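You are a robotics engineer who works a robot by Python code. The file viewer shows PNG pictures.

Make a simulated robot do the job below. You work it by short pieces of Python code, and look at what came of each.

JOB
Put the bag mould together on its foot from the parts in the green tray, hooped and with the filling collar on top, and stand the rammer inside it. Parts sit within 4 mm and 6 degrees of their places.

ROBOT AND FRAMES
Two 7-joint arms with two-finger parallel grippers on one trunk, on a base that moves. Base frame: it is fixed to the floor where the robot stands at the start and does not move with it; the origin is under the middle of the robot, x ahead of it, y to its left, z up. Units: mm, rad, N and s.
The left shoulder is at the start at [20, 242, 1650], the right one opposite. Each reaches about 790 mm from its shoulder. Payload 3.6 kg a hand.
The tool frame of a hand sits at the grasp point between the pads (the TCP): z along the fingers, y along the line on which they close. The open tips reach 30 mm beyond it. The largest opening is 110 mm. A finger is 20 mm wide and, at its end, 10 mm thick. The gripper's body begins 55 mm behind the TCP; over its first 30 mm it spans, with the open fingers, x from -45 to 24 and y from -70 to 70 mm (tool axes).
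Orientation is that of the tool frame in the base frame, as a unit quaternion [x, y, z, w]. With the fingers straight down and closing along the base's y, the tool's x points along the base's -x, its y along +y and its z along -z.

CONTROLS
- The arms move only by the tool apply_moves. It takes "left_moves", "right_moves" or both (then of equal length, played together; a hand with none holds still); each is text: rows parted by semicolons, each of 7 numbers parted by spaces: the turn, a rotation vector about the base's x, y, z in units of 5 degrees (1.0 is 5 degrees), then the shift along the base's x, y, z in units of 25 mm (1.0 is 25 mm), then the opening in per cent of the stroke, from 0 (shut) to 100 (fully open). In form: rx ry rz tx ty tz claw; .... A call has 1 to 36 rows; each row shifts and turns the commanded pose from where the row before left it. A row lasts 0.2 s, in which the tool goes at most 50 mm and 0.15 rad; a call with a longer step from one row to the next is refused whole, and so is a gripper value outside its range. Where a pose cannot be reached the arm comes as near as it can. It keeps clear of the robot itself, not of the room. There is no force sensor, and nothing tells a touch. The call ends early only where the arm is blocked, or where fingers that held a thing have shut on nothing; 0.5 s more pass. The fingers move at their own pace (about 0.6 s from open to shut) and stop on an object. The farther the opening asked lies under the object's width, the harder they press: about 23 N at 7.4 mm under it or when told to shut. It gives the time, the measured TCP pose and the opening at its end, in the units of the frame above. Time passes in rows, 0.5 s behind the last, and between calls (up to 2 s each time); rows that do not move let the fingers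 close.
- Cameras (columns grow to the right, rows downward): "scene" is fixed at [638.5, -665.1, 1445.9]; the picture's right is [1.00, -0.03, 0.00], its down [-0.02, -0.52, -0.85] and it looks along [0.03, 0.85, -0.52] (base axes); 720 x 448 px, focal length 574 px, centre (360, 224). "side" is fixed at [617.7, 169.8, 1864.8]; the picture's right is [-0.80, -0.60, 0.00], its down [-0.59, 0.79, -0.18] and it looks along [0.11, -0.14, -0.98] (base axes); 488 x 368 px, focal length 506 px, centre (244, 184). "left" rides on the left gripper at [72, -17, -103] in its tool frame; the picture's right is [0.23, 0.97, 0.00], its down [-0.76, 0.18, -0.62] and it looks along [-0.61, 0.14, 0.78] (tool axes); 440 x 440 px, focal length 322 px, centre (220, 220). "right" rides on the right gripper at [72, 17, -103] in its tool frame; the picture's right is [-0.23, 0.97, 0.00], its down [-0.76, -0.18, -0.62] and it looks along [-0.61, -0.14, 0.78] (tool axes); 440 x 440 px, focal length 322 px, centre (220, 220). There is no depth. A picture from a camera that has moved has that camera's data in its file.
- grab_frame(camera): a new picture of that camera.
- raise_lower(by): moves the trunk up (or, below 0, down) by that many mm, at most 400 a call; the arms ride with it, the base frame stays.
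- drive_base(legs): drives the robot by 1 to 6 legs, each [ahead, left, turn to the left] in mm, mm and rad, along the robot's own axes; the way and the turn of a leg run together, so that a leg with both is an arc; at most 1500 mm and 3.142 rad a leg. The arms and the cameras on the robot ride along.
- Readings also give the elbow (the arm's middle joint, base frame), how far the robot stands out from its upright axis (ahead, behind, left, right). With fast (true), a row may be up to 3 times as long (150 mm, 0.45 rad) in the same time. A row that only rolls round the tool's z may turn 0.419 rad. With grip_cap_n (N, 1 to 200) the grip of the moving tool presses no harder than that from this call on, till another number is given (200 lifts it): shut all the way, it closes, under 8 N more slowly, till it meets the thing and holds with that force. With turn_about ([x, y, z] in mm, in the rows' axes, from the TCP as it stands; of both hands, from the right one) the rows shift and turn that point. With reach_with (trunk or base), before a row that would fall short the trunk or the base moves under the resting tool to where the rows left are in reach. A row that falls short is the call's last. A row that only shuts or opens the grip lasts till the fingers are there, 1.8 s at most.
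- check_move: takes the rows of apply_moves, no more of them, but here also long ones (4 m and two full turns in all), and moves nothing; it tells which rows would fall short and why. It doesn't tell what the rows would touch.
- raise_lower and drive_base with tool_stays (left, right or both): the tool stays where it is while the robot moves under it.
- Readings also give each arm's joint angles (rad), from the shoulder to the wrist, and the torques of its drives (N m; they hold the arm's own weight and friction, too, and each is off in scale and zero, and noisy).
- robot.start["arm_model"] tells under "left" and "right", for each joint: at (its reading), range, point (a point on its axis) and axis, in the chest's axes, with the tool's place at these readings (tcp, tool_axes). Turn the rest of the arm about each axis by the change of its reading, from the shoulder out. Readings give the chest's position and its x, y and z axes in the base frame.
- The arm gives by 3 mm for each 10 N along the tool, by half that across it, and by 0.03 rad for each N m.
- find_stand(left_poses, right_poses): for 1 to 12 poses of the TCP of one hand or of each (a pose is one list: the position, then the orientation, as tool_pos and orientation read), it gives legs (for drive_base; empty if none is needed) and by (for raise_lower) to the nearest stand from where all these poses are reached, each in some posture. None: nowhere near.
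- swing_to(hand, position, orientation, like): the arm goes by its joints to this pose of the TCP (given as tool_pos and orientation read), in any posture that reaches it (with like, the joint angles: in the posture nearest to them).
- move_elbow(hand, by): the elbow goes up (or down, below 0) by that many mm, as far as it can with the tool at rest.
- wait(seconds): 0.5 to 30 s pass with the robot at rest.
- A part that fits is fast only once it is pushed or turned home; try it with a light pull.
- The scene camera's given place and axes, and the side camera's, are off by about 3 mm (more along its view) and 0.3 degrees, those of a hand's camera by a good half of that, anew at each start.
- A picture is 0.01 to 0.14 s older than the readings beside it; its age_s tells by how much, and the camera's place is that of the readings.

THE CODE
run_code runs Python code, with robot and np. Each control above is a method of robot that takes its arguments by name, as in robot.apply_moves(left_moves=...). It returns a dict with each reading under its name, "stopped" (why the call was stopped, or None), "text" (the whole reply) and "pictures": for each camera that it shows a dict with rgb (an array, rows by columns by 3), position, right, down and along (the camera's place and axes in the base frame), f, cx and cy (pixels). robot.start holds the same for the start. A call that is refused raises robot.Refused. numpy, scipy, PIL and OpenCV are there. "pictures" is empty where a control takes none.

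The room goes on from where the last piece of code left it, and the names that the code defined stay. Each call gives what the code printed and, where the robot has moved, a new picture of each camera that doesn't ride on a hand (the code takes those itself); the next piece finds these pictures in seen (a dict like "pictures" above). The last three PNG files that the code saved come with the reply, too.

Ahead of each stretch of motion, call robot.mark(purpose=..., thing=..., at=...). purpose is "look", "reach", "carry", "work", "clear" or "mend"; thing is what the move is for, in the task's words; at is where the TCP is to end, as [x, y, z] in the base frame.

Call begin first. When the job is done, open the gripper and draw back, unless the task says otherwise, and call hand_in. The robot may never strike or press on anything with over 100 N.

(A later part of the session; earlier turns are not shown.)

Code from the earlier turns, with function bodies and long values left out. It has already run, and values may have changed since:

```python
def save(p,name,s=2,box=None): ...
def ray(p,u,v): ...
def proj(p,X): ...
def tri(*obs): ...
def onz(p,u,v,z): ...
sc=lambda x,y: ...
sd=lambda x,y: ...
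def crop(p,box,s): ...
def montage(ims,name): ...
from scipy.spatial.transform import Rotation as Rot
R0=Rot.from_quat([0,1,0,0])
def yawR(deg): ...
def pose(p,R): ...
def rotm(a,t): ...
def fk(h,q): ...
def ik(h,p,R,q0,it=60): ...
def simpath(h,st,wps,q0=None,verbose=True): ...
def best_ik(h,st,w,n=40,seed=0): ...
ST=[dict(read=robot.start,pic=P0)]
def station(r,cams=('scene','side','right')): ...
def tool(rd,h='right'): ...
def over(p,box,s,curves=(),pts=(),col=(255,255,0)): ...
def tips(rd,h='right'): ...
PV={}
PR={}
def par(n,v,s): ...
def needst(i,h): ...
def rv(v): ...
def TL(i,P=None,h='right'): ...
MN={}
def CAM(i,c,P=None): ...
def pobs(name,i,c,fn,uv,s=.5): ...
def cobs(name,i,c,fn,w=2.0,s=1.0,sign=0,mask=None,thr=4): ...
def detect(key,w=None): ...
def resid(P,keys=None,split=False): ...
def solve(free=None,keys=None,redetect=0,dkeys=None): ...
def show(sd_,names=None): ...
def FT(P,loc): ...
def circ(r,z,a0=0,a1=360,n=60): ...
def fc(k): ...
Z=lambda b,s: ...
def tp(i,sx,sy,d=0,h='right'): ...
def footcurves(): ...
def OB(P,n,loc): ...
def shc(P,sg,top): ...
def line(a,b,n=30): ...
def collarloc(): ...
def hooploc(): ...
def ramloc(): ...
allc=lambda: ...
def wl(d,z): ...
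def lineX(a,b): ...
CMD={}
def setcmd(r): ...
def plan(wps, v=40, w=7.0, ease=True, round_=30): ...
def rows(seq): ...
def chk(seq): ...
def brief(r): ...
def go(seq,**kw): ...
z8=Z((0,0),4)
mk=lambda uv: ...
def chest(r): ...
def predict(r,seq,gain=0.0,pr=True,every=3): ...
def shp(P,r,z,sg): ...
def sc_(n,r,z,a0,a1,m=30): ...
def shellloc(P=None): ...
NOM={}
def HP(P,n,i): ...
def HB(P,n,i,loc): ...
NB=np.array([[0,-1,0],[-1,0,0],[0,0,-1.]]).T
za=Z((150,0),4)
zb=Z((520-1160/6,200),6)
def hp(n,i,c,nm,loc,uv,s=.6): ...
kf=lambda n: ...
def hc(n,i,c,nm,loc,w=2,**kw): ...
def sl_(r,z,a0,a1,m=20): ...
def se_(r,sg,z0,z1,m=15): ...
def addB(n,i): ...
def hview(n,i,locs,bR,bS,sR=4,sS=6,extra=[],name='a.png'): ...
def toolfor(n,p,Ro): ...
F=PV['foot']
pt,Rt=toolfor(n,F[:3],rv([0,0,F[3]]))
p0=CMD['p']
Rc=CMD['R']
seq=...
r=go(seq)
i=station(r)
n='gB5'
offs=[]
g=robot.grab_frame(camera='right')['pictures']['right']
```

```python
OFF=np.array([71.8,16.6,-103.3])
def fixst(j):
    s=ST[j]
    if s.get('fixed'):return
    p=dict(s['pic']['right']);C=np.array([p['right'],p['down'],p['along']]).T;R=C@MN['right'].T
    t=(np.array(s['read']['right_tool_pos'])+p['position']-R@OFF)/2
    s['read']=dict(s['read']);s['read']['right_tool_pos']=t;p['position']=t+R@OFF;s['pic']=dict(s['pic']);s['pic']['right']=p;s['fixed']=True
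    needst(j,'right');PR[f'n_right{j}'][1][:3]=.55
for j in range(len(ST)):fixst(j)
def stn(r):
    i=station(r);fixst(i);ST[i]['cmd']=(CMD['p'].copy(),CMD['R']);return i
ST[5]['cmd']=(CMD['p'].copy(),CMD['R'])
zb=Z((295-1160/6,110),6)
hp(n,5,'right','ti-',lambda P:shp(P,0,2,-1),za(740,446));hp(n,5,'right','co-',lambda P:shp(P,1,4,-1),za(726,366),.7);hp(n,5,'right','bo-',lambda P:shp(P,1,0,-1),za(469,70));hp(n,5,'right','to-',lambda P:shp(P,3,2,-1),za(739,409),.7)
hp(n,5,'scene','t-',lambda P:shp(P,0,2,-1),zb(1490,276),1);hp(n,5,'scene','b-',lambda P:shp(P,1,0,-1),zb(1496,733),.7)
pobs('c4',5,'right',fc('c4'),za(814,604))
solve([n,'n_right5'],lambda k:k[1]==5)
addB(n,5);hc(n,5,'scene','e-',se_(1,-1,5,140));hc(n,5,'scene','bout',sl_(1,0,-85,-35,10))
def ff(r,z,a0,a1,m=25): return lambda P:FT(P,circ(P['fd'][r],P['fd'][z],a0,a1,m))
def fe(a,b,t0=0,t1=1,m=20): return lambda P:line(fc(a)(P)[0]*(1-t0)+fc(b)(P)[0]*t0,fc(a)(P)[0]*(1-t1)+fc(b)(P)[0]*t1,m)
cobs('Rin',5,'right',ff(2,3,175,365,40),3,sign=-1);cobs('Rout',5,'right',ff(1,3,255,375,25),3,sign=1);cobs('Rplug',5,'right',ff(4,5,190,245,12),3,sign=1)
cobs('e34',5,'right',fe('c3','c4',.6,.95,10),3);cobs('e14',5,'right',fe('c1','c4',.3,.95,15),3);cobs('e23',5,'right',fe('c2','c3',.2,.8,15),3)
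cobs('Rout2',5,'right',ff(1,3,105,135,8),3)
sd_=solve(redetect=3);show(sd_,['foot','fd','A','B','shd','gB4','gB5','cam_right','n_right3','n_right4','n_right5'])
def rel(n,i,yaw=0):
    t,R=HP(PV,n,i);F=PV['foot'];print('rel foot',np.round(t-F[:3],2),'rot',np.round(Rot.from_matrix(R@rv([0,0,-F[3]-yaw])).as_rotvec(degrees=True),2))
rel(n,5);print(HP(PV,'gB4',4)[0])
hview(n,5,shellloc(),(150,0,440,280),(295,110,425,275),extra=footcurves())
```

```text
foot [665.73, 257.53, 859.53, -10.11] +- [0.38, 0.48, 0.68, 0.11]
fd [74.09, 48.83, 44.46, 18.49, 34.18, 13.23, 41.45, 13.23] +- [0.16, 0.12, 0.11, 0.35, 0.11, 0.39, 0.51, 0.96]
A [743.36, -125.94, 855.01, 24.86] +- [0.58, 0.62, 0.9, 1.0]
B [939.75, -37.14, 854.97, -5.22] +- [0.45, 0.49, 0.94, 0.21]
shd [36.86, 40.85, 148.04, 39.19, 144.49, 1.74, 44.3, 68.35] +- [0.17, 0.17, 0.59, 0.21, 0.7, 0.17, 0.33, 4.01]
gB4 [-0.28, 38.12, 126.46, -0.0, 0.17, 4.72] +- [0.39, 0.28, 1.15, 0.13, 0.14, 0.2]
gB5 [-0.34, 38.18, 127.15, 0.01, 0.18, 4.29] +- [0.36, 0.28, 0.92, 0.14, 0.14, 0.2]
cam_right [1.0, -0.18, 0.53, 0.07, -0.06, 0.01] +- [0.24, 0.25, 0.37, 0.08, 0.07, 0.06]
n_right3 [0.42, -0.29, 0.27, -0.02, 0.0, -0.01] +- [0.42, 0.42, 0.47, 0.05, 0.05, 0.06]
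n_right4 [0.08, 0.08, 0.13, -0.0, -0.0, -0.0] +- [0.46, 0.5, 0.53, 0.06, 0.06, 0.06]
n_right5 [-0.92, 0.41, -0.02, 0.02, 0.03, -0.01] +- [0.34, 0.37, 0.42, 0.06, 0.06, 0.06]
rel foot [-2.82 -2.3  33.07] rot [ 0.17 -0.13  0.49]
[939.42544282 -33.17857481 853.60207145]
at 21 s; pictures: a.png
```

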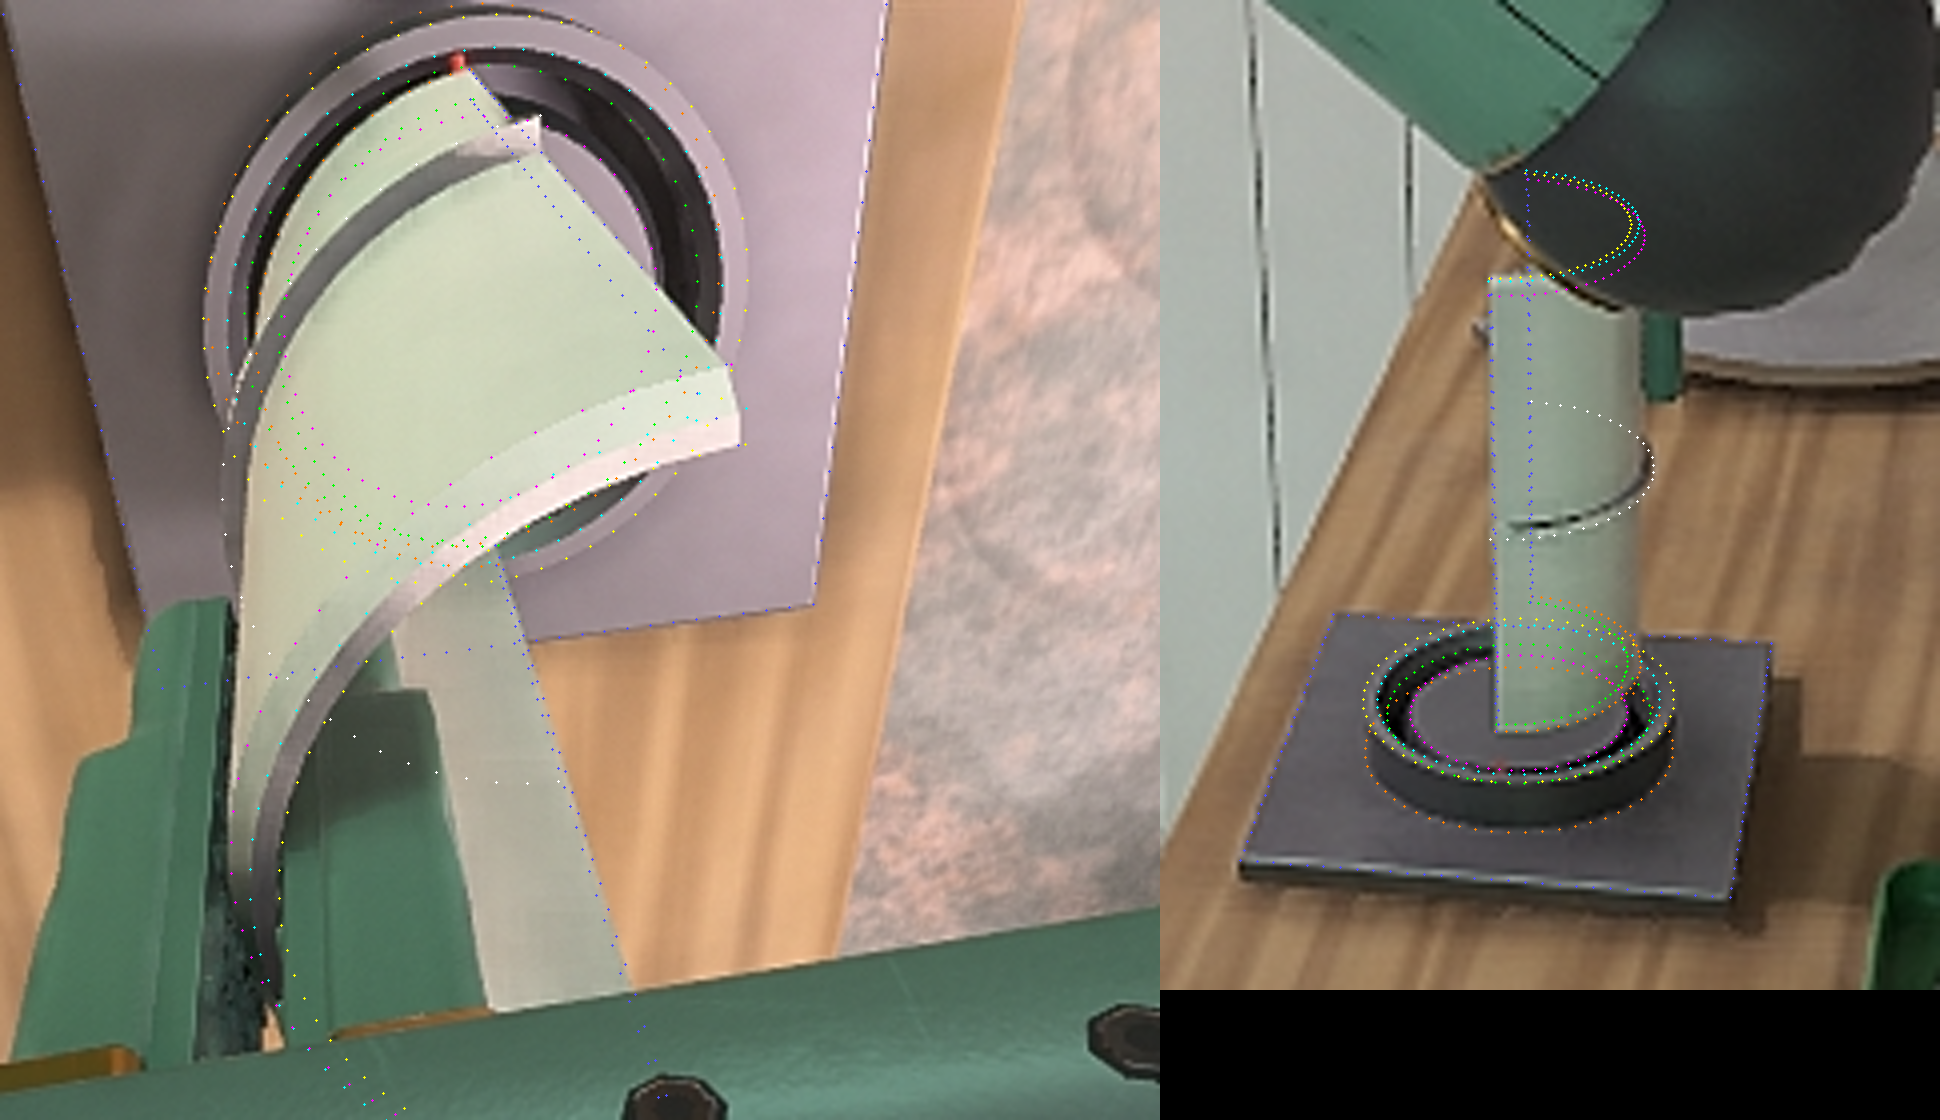

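```python
def corr(n,i,p,Ro):
    # commanded pose that takes the held thing to (p,Ro), by the measured difference
    pt,Rt=toolfor(n,p,Ro);t,R=TL(i);cp,cR=ST[i]['cmd']
    return cp+pt-t,Rt*Rot.from_matrix(R).inv()*cR
F=PV['foot'];pt,Rt=corr('gB5',5,F[:3],rv([0,0,F[3]]));print(pt)
r=go([(pt+[0,0,27],Rt,0),(pt+[0,0,21],Rt,0),(pt+[0,0,18],Rt,0)]);i=stn(r)
def fitB(i,prev):
    n=f'gB{i}';NOM[n]=NB;par(n,PV[prev],[1,1,1,.5,.5,2])
    addB(n,i);hc(n,i,'scene','e-',se_(1,-1,25,140))
    cobs('Rin',i,'right',ff(2,3,175,365,40),5,sign=-1);cobs('Rout',i,'right',ff(1,3,255,375,25),5,sign=1);cobs('Rplug',i,'right',ff(4,5,190,245,12),4,sign=1)
    cobs('e34',i,'right',fe('c3','c4',.6,.95,10),5);cobs('e23',i,'right',fe('c2','c3',.2,.75,15),5)
    sd_=solve([n,f'n_right{i}'],lambda k:k[1]==i,redetect=3);show(sd_);rel(n,i)
    hview(n,i,shellloc(),(150,0,440,280),(295,110,425,275),extra=footcurves());return n
n=fitB(i,'gB5')
```

```text
[705.0821537  253.98932157 983.50517859]
stopped None tcp [ 704.1  255.6 1002.3] cmd [ 705.1  254.  1001.5] rot err [ 0.01 -0.12 -0.09] open 4.8 
 q [0.386, 0.803, -0.567, 1.761, 1.522, -1.998, 0.789] tau [9.77, 6.87, 5.11, 4.27, -0.02, 0.02, 0.01] elbow [689.4, -34.0, 1193.5] chest [230.2, 77.2, 1398.4]
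  ! right joints allow a turn about the tool's z of: [2.793, -3.665]
gB6 [-0.32, 38.19, 127.11, -0.0, 0.19, 4.32] +- [0.21, 0.25, 0.9, 0.16, 0.12, 0.19]
n_right6 [-0.49, -0.38, 0.06, -0.0, 0.03, -0.0] +- [0.16, 0.16, 0.38, 0.06, 0.06, 0.06]
rel foot [ 0.22  1.34 16.18] rot [-0.11  0.02 -0.09]
at 23 s; pictures: scene, side, a.png
```

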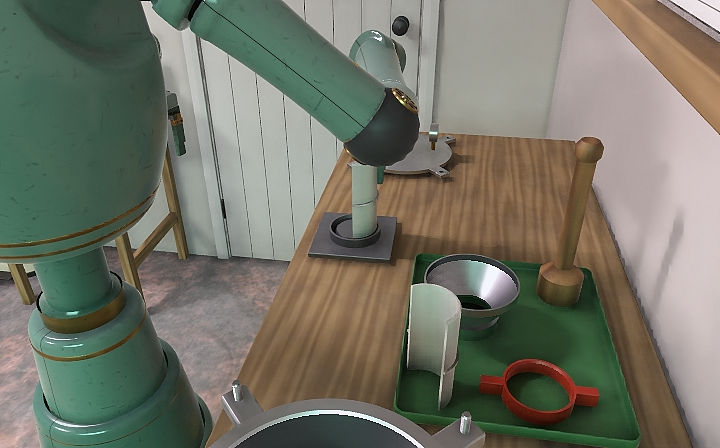

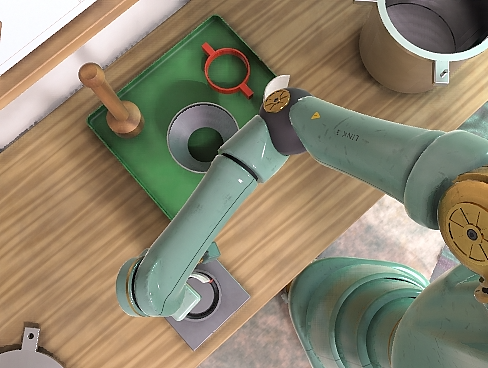

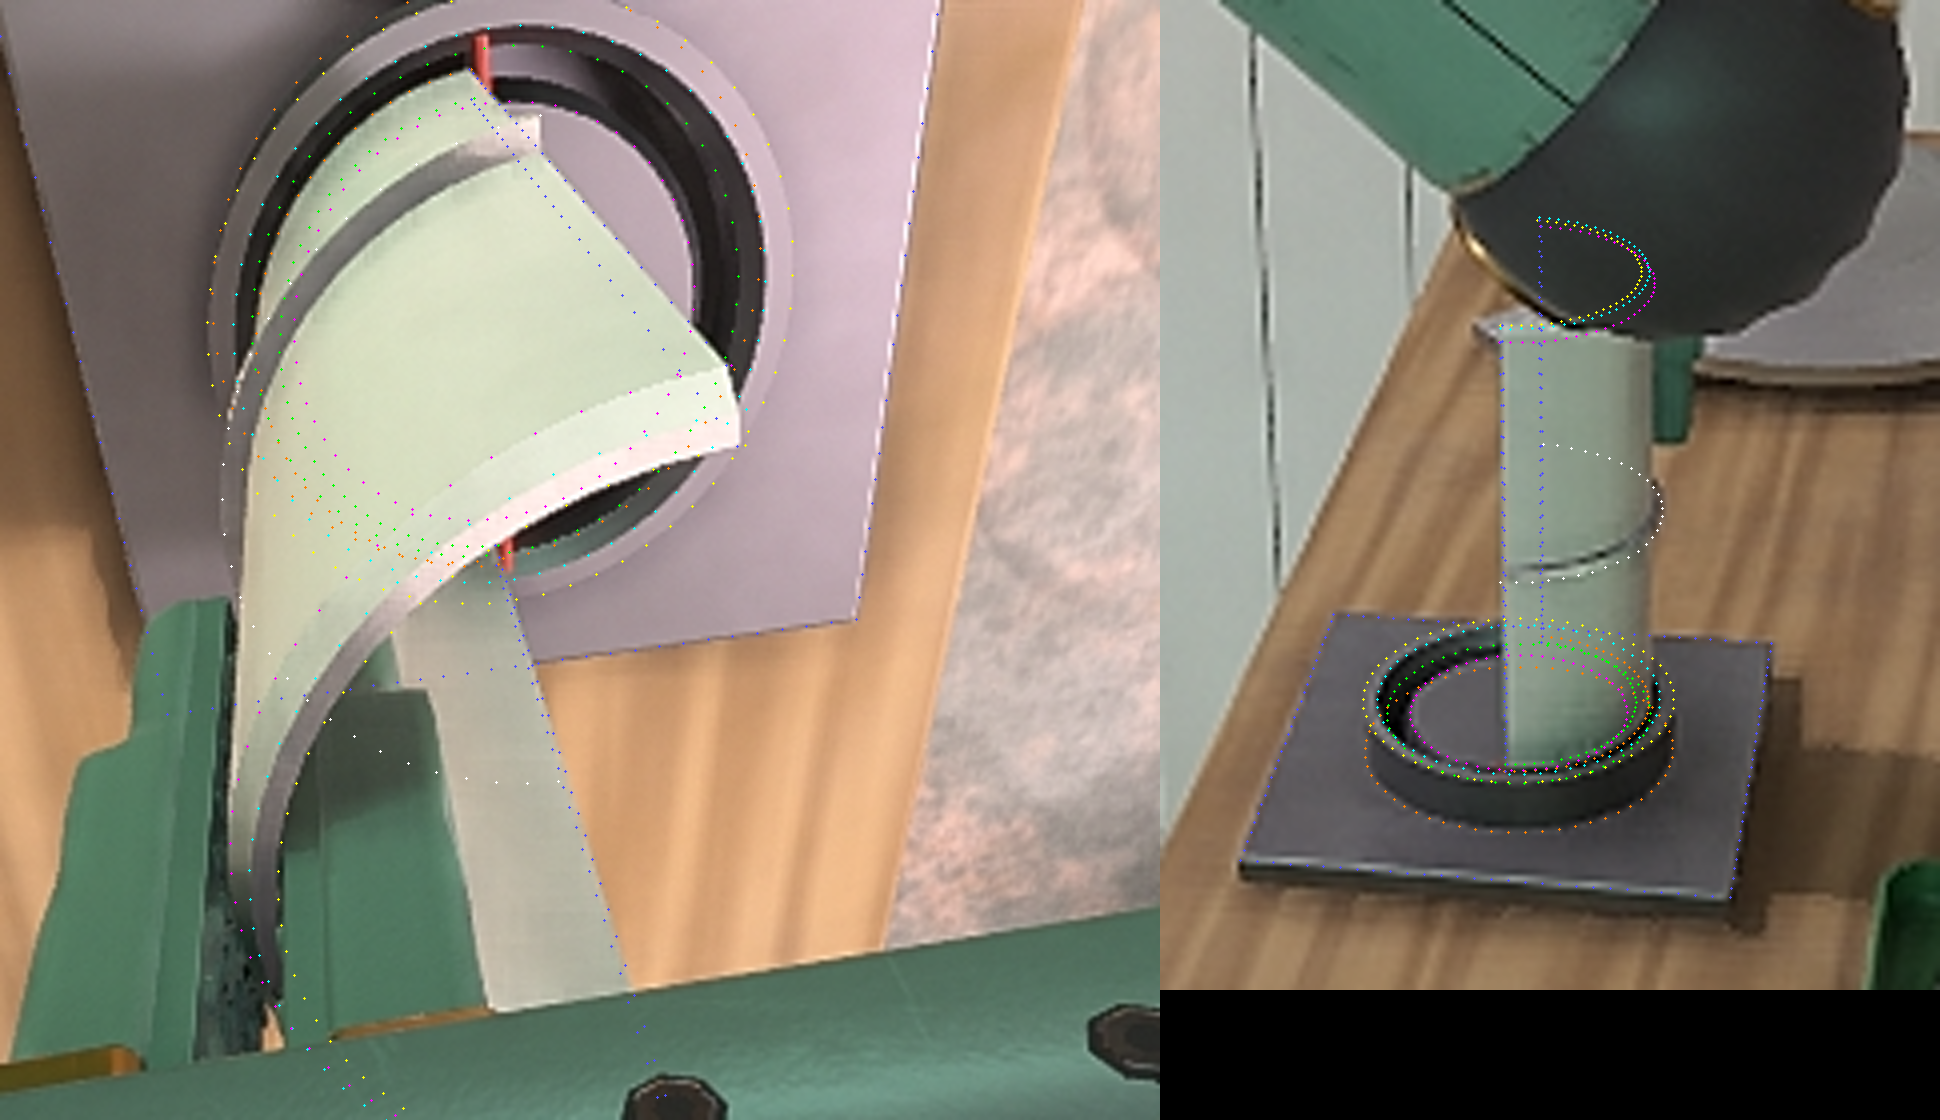

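```python
p=CMD['p']+[0,-1.0,0];Rt=CMD['R']
r=go([(p+[0,0,-z],Rt,0) for z in(3,7,11,15,18)]);i=stn(r)
n=fitB(i,n)
```

```text
stopped None tcp [705.5 253.8 987.8] cmd [705.1 253.  983.5] rot err [-0.15  0.05 -0.09] open 4.8 
 q [0.37, 0.785, -0.567, 1.721, 1.478, -1.953, 0.742] tau [7.14, 5.06, 2.38, 1.83, -0.29, 0.08, -0.03] elbow [686.2, -35.6, 1188.0] chest [230.2, 75.9, 1399.8]
  ! right joints allow a turn about the tool's z of: [2.269, -3.665]
gB7 [0.26, 38.02, 126.99, 0.03, 0.39, 4.28] +- [0.25, 0.29, 0.9, 0.17, 0.13, 0.2]
n_right7 [0.42, -0.15, -0.16, -0.0, -0.0, 0.0] +- [0.15, 0.15, 0.34, 0.06, 0.06, 0.06]
rel foot [ 0.99 -1.13  1.8 ] rot [-0.44  0.16 -0.18]
at 24 s; pictures: scene, side, a.png
```

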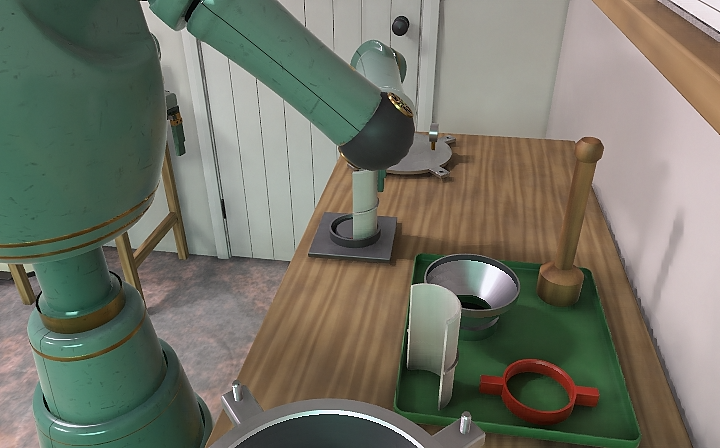

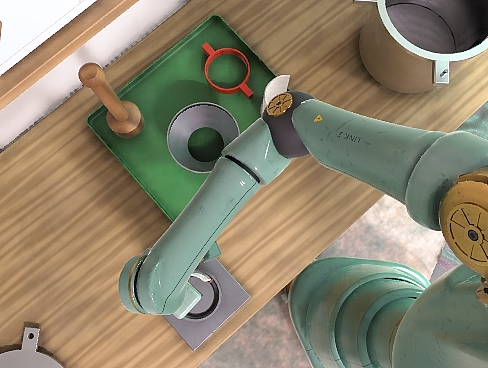

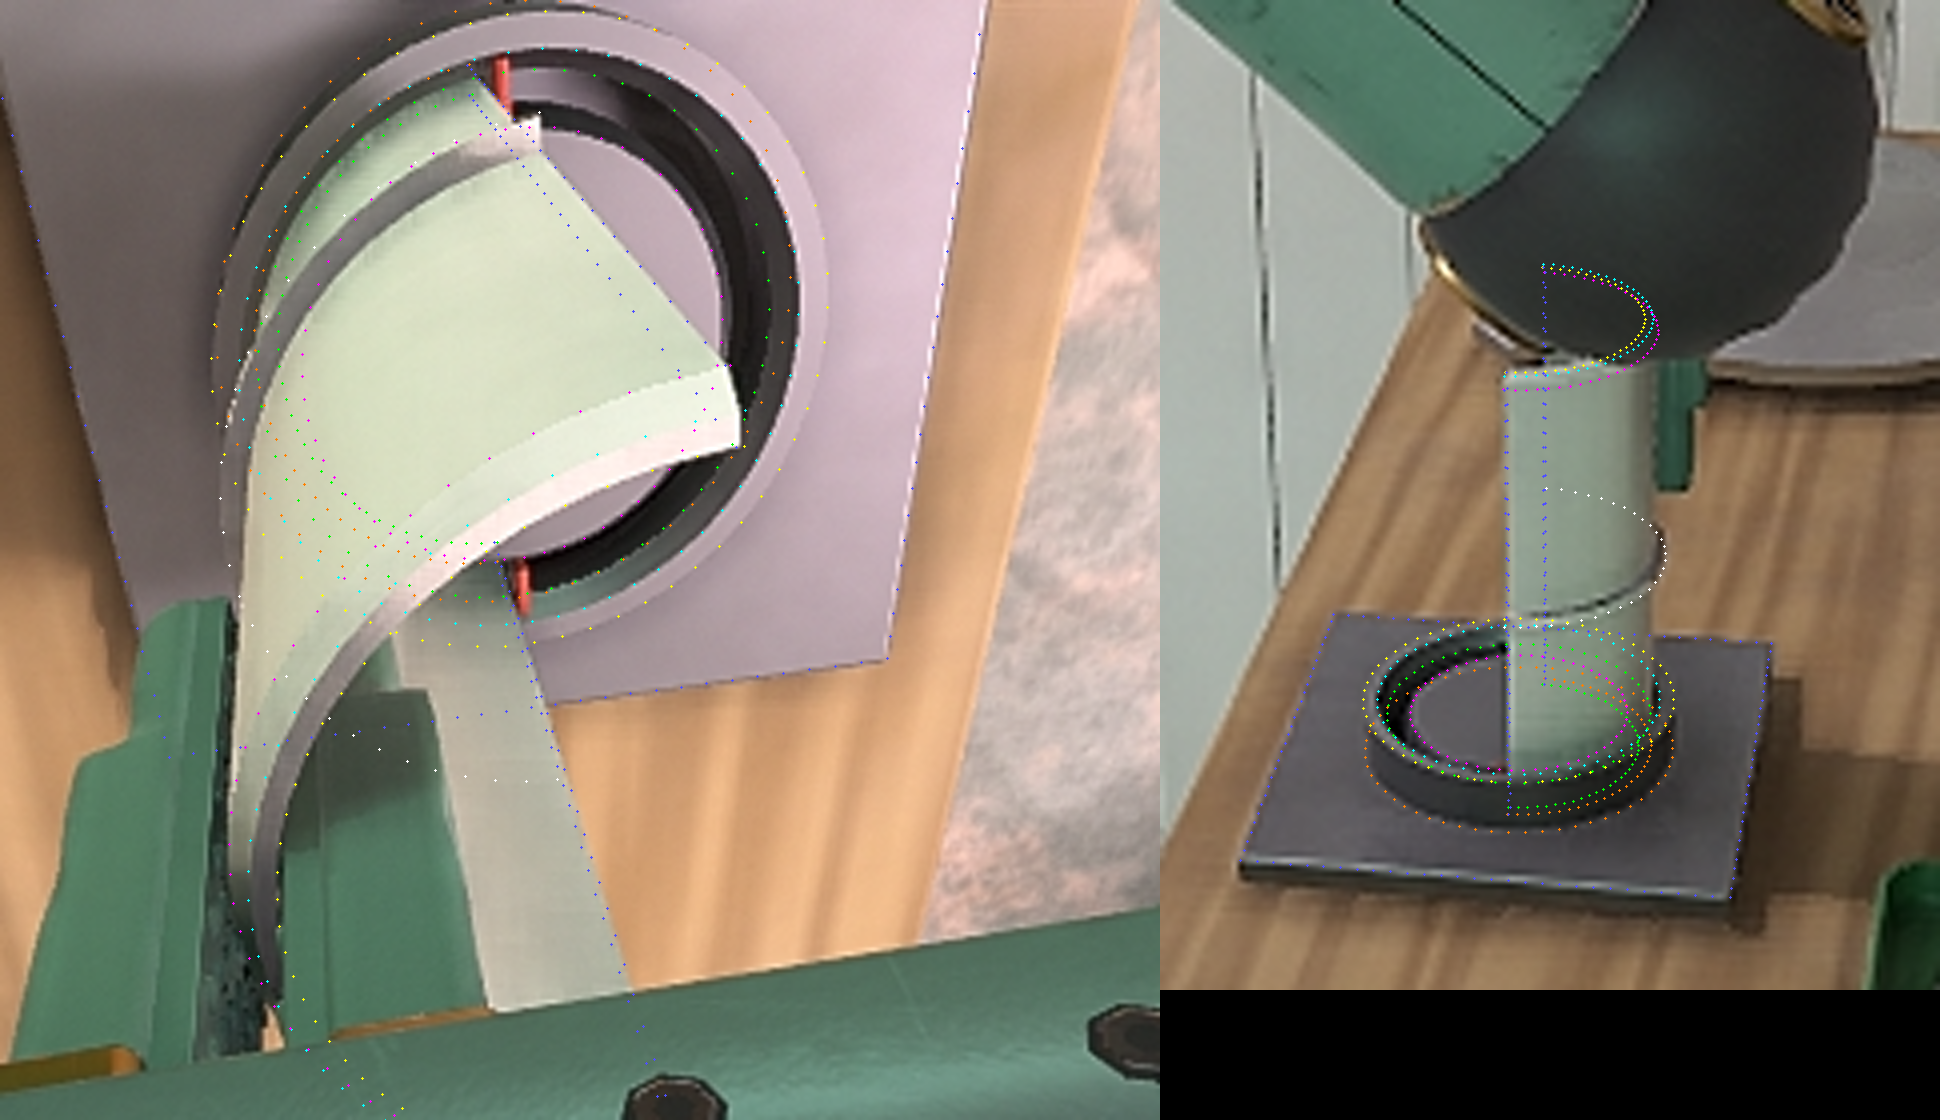

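```python
p=CMD['p'];Rt=CMD['R']
robot.mark(purpose="clear",thing="far half shell of the bag mould",at=(p+[0,0,75]).tolist())
seq=[(p+[0,0,2.5],Rt,0),(p+[0,0,2.5],Rt,28),(p+[0,0,12],Rt,30),(p+[0,0,35],Rt,32),(p+[0,0,60],Rt,35),(p+[0,0,75],Rt,35)]
r=go(seq);i=stn(r)
par('PB',np.r_[PV['foot'][:3]+[0,0,1.8],PV['foot'][3]],5)
montage([over(CAM(i,'right'),(150,0,440,280),4,[OB(PV,'PB',x) for x in shellloc()]),over(CAM(i,'scene'),(295,110,425,275),6,[OB(PV,'PB',x) for x in shellloc()])],'b.png')
apA=OB(PV,'A',[38.1,0,0])[0];yA=90+PV['A'][3];print(apA,yA)
seq=plan([([765,-50,1066],yawR(yA-2),35),([apA[0],apA[1]-1,1045],yawR(yA),35)],v=42,round_=40)
robot.mark(purpose="reach",thing="near half shell of the bag mould",at=[apA[0],apA[1],979])
if chk(seq):
    r=go(seq);i=stn(r)
    montage([over(CAM(i,'right'),(0,0,440,320),4,[OB(PV,'A',x) for x in shellloc()])],'a.png')
```

```text
stopped None tcp [ 703.3  253.  1059.6] cmd [ 705.1  253.  1058.5] rot err [ 0.09 -0.04 -0.16] open 38.9 
 q [0.469, 0.883, -0.574, 1.876, 1.723, -2.143, 0.948] tau [10.32, 5.98, 4.68, 3.52, 0.1, -0.07, -0.02] elbow [709.1, -34.5, 1219.1] chest [231.4, 76.1, 1399.8]
  ! right joints allow a turn about the tool's z of: [2.094, -4.014]
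[ 777.9344257  -109.92525903  855.0128289 ] 114.85666624899513
11 rows: every row is in reach
stopped None tcp [ 776.7 -107.5 1044.2] cmd [ 777.9 -110.9 1045. ] rot err [ 0.19 -0.12 -0.52] open 38.9 
 q [0.017, 2.037, -1.297, 2.005, 1.826, -0.274, -0.927] tau [1.81, 13.39, 1.36, -0.57, -0.04, -0.09, 0.03] elbow [708.9, -157.5, 1512.7] chest [230.3, 76.9, 1399.5]
  ! right joints allow a turn about the tool's z of: [4.887, -2.094]
at 29 s; pictures: scene, side, b.png, a.png
```

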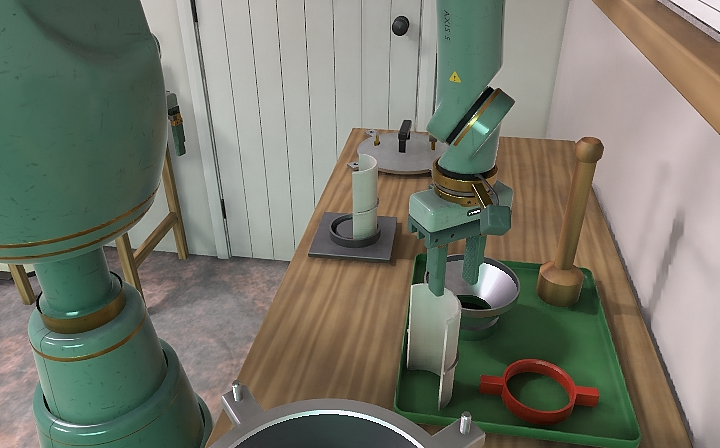

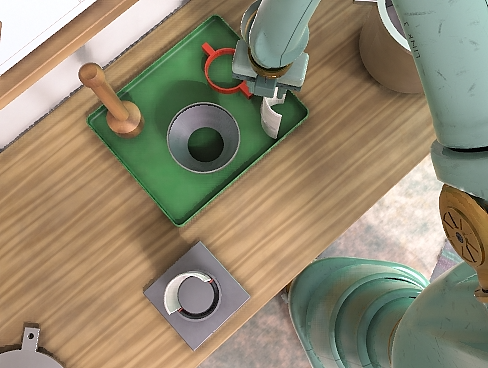

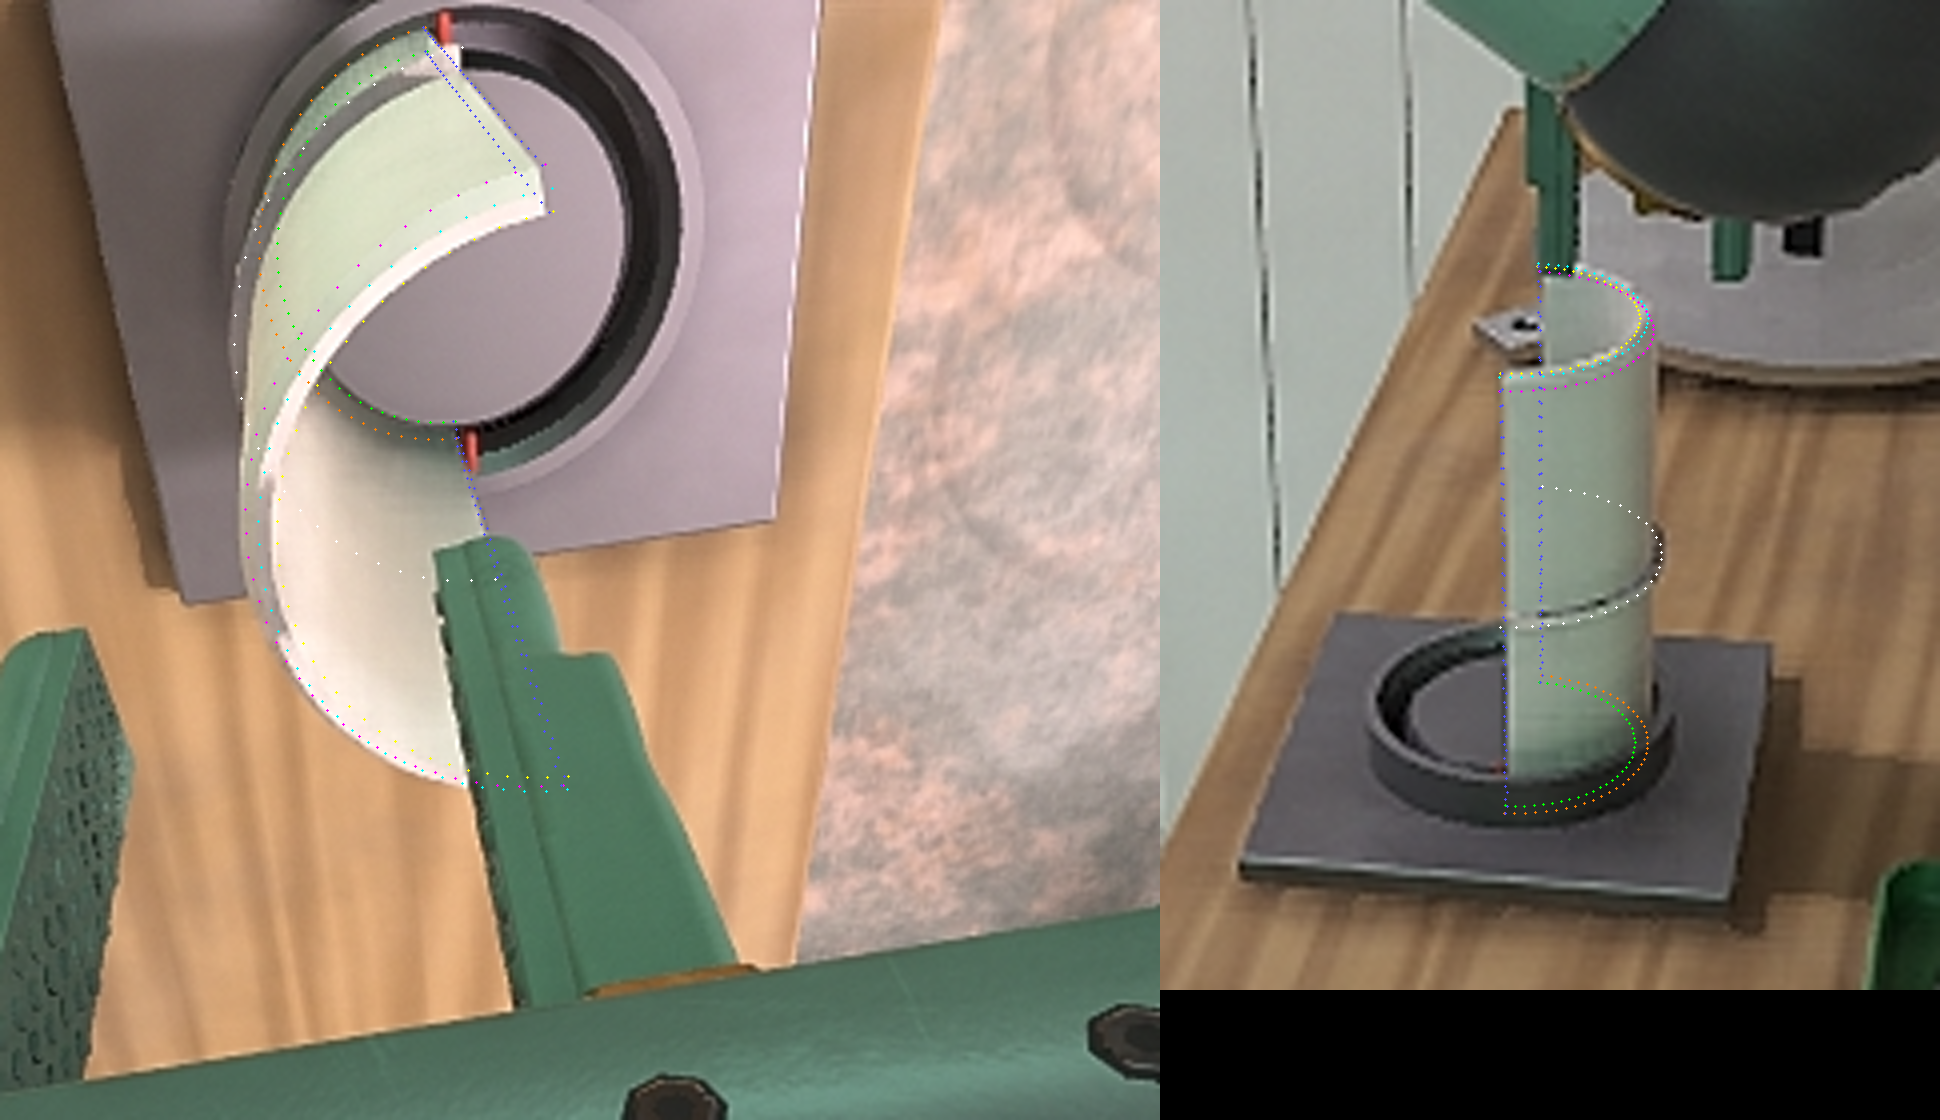

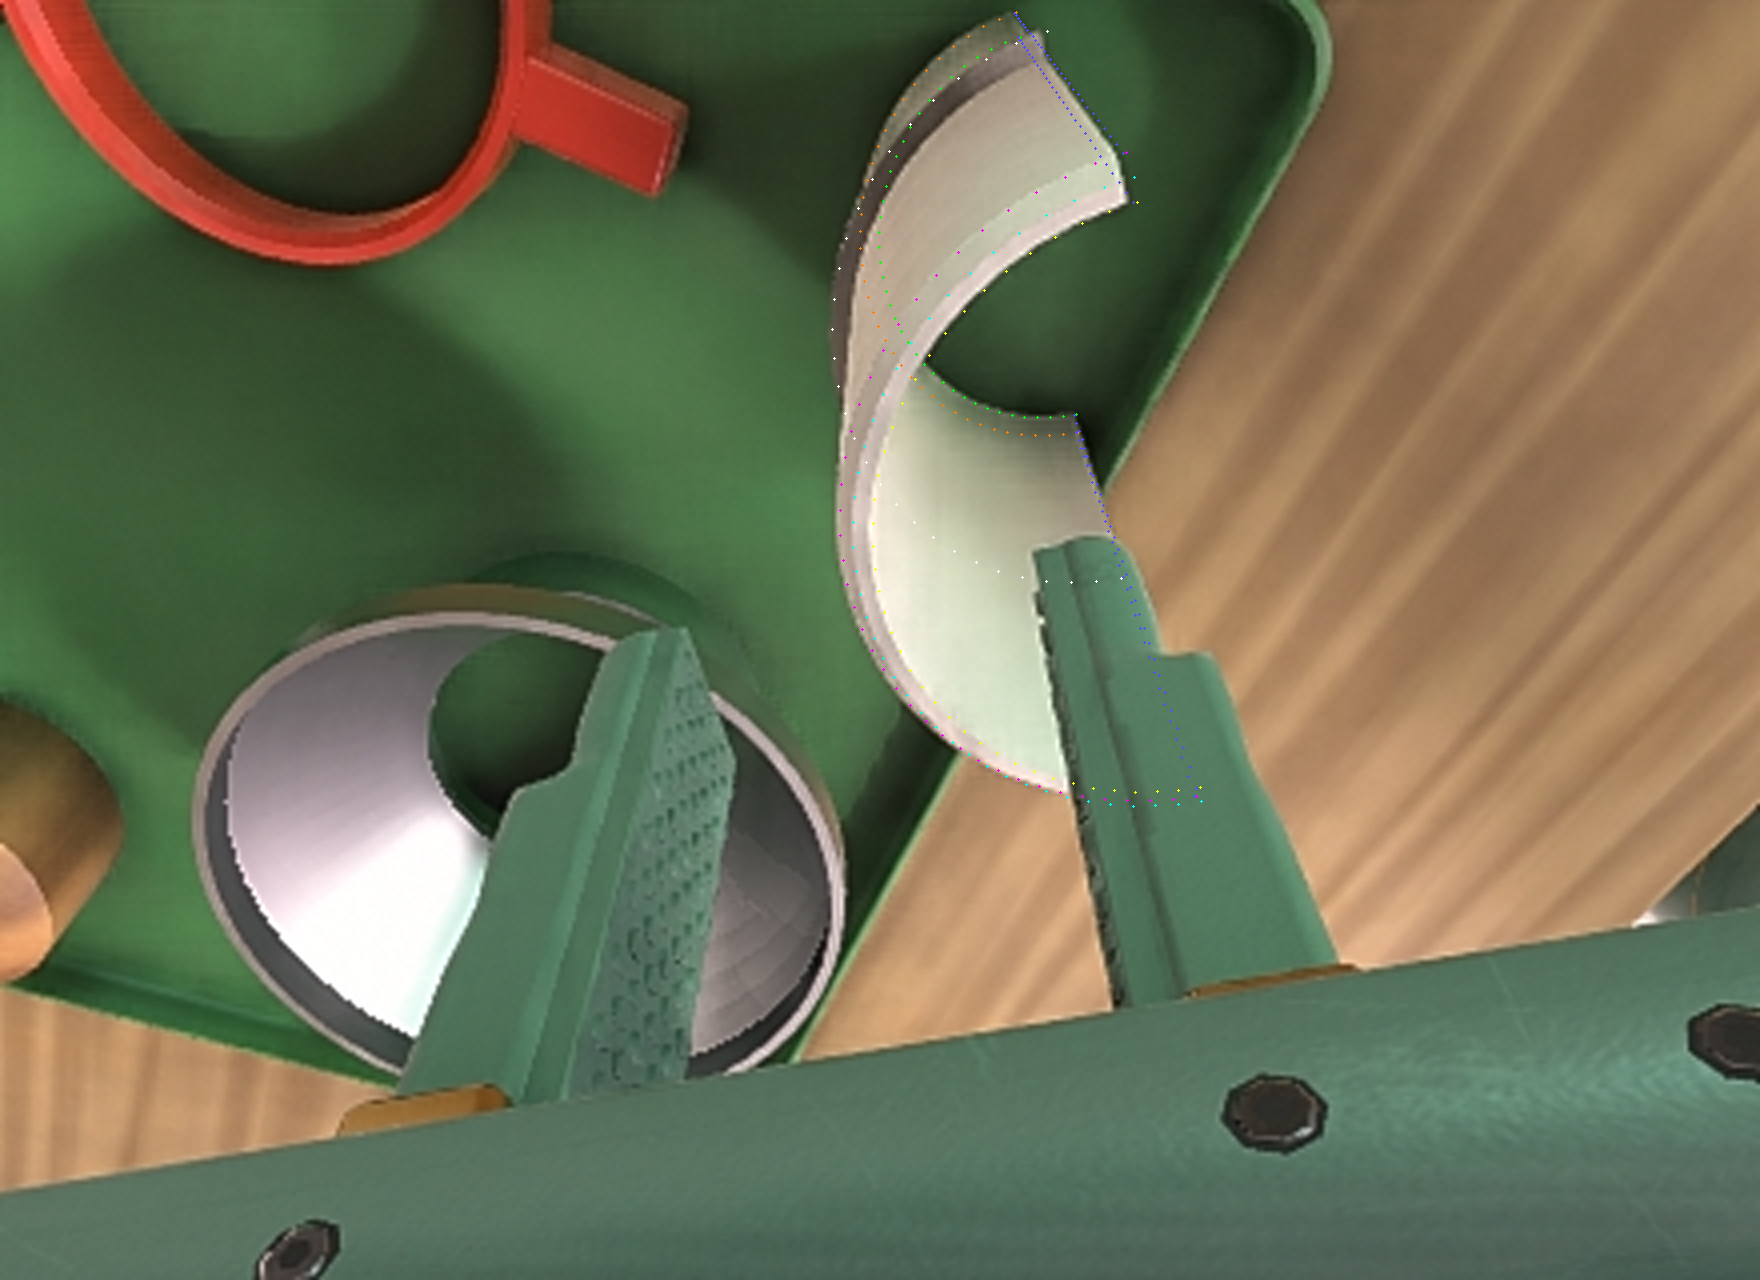

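```python
print(i)
pobs('Ati-',9,'right',lambda P:OB(P,'A',shp(P,0,2,-1)),z8(1129,202),.5)
pobs('Abi+',9,'right',lambda P:OB(P,'A',shp(P,0,0,1)),z8(1076,414),.5)
pobs('Abo-',9,'right',lambda P:OB(P,'A',shp(P,1,0,-1)),z8(1015,11),.7)
cobs('Atin',9,'right',sc_('A',0,2,-86,-45),3);cobs('Abin',9,'right',sc_('A',0,0,40,85,15),3);cobs('Acham',9,'right',sc_('A',1,4,0,25,12),3);cobs('Atout',9,'right',sc_('A',3,2,42,58,12),3)
cobs('Cout',9,'right',lambda P:OB(P,'C',circ(P['cd'][0],P['cd'][2],-20,60,25)),2,sign=1)
cobs('Cin',9,'right',lambda P:OB(P,'C',circ(P['cd'][1],P['cd'][2],175,235,25)),2,sign=-1)
pobs('c4',8,'right',fc('c4'),za(774,518));pobs('c3',8,'right',fc('c3'),za(185,606))
cobs('Rin',8,'right',ff(2,3,95,255,40),3,sign=-1);cobs('Rplug',8,'right',ff(4,5,50,255,40),3,sign=1)
pobs('PBti-',8,'right',lambda P:OB(P,'PB',shp(P,0,2,-1)),za(546,213),.5)
cobs('PBtin',8,'right',sc_('PB',0,2,-86,-45),3);cobs('PBtout',8,'right',sc_('PB',3,2,42,62,12),3);cobs('PBtout',9,'scene',sc_('PB',3,2,0,85,20),2);cobs('PBtout',9,'side',sc_('PB',1,4,-80,80,25),2)
sd_=solve(redetect=2,dkeys=lambda k:k[1]>=8);show(sd_,['foot','fd','A','PB','shd','C','cd','cam_right','n_right8','n_right9'])
apA=OB(PV,'A',[38.1,0,0])[0];yA=90+PV['A'][3]
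t3,R3=TL(9);print('tool now',t3,'cmd',CMD['p'],'apex',apA,yA)
tgt=np.r_[apA[:2]-.7*(t3-CMD['p'])[:2],979]
seq=plan([(np.r_[tgt[:2],1020],yawR(yA+.3),30),(tgt,yawR(yA+.3),20)],v=22,round_=5)
robot.mark(purpose="reach",thing="near half shell of the bag mould",at=tgt.tolist())
seq+=[(tgt,yawR(yA+.3),12),(tgt,yawR(yA+.3),0)]
if chk(seq) and np.linalg.norm(tgt[:2]-CMD['p'][:2])<5:
    r=go(seq);i=stn(r)
    n='gA10';NOM[n]=NB;par(n,PV['gB5'],[5,5,5,3,3,8])
    hview(n,i,shellloc(),(150,0,440,280),(380,240,510,415))
```

```text
9
foot [665.75, 257.78, 859.27, -10.11] +- [0.29, 0.36, 0.58, 0.1]
fd [74.17, 48.81, 44.49, 18.58, 34.13, 13.33, 41.5, 13.24] +- [0.14, 0.1, 0.09, 0.33, 0.09, 0.36, 0.51, 0.96]
A [743.39, -125.74, 854.83, 25.08] +- [0.39, 0.44, 0.79, 0.33]
PB [666.61, 257.32, 862.73, -9.87] +- [0.38, 0.43, 0.93, 0.62]
shd [36.9, 40.92, 148.06, 39.19, 144.68, 1.73, 44.36, 68.37] +- [0.13, 0.13, 0.53, 0.17, 0.61, 0.14, 0.31, 4.0]
C [832.26, 11.67, 855.0, -0.0] +- [0.33, 0.36, 0.01, 0.01]
cd [70.0, 67.17, 75.89, 65.24, 36.55, 19.94] +- [0.17, 0.17, 0.56, 0.62, 0.14, 0.64]
cam_right [1.05, -0.37, 0.54, -0.01, -0.07, -0.02] +- [0.21, 0.22, 0.35, 0.06, 0.06, 0.06]
n_right8 [0.46, 0.12, 0.02, 0.01, -0.03, 0.0] +- [0.29, 0.31, 0.42, 0.06, 0.06, 0.06]
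n_right9 [-0.24, 0.07, 0.51, 0.04, -0.04, 0.01] +- [0.34, 0.38, 0.4, 0.05, 0.05, 0.06]
tool now [ 776.74128117 -108.29644437 1045.44267941] cmd [ 777.9344257  -110.92525903 1045.        ] apex [ 777.89758139 -109.59677749  854.82759482] 115.07658998413802
7 rows: every row is in reach
stopped None tcp [ 778.  -109.2  979.8] cmd [ 778.7 -111.4  979. ] rot err [ 0.19 -0.12  0.04] open 4.7 
 q [-0.077, 1.833, -1.239, 1.852, 1.56, -0.251, -0.723] tau [2.32, 14.21, 1.02, -0.6, -0.01, 0.02, 0.03] elbow [731.6, -159.4, 1453.4] chest [230.4, 76.8, 1399.5]
  ! right joints allow a turn about the tool's z of: [3.665, -2.269]
at 31 s; pictures: scene, side, a.png
```

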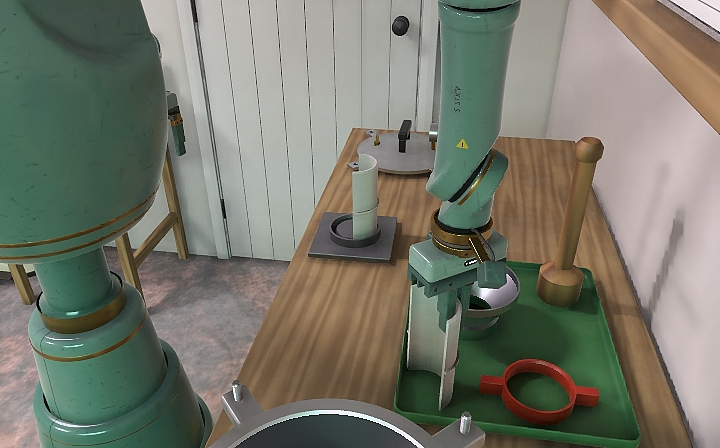

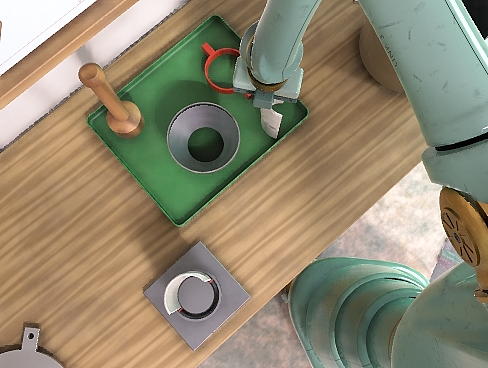

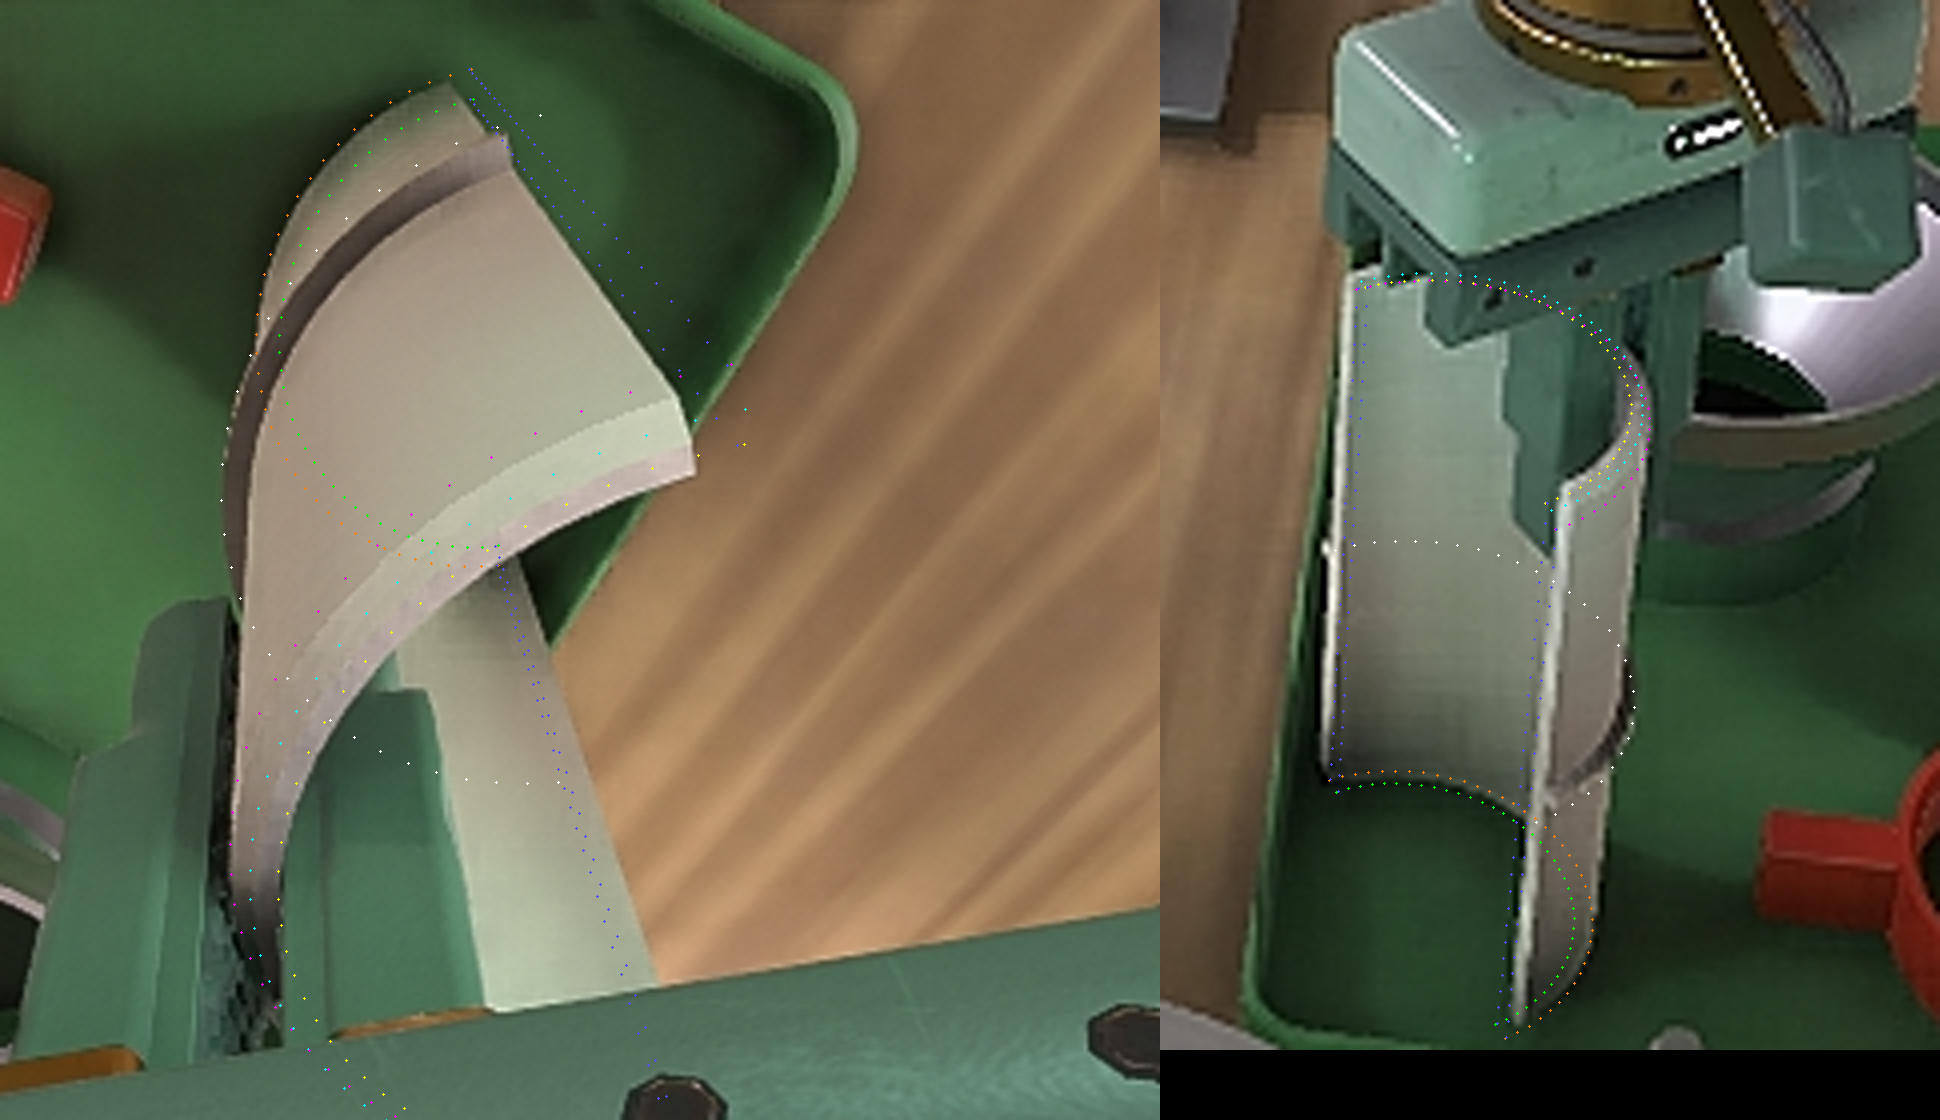

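```python
def gam(c,g=.5,hi=200):
    c=dict(c);c['rgb']=(255*np.clip(c['rgb']/hi,0,1)**g).astype(np.uint8);return c
cv_=[FT(PV,circ(36.3,0,0,360,120)),FT(PV,circ(41.5,0,0,360,120))]
montage([over(gam(CAM(7,'right'),.7,150),(260,0,365,170),7,cv_),over(gam(CAM(8,'right'),.7,150),(225,0,335,130),8,cv_)],'a.png')
cv_+= [FT(PV,np.vstack([line([-1,s*36,z],[-1,s*42,z],12) for s in(-1,1) for z in(0,16)]))]
montage([over(gam(CAM(1,'right'),.7,150),(25,22,130,130),12,cv_)],'b.png')
```

```text
at 31 s; pictures: a.png, b.png
```

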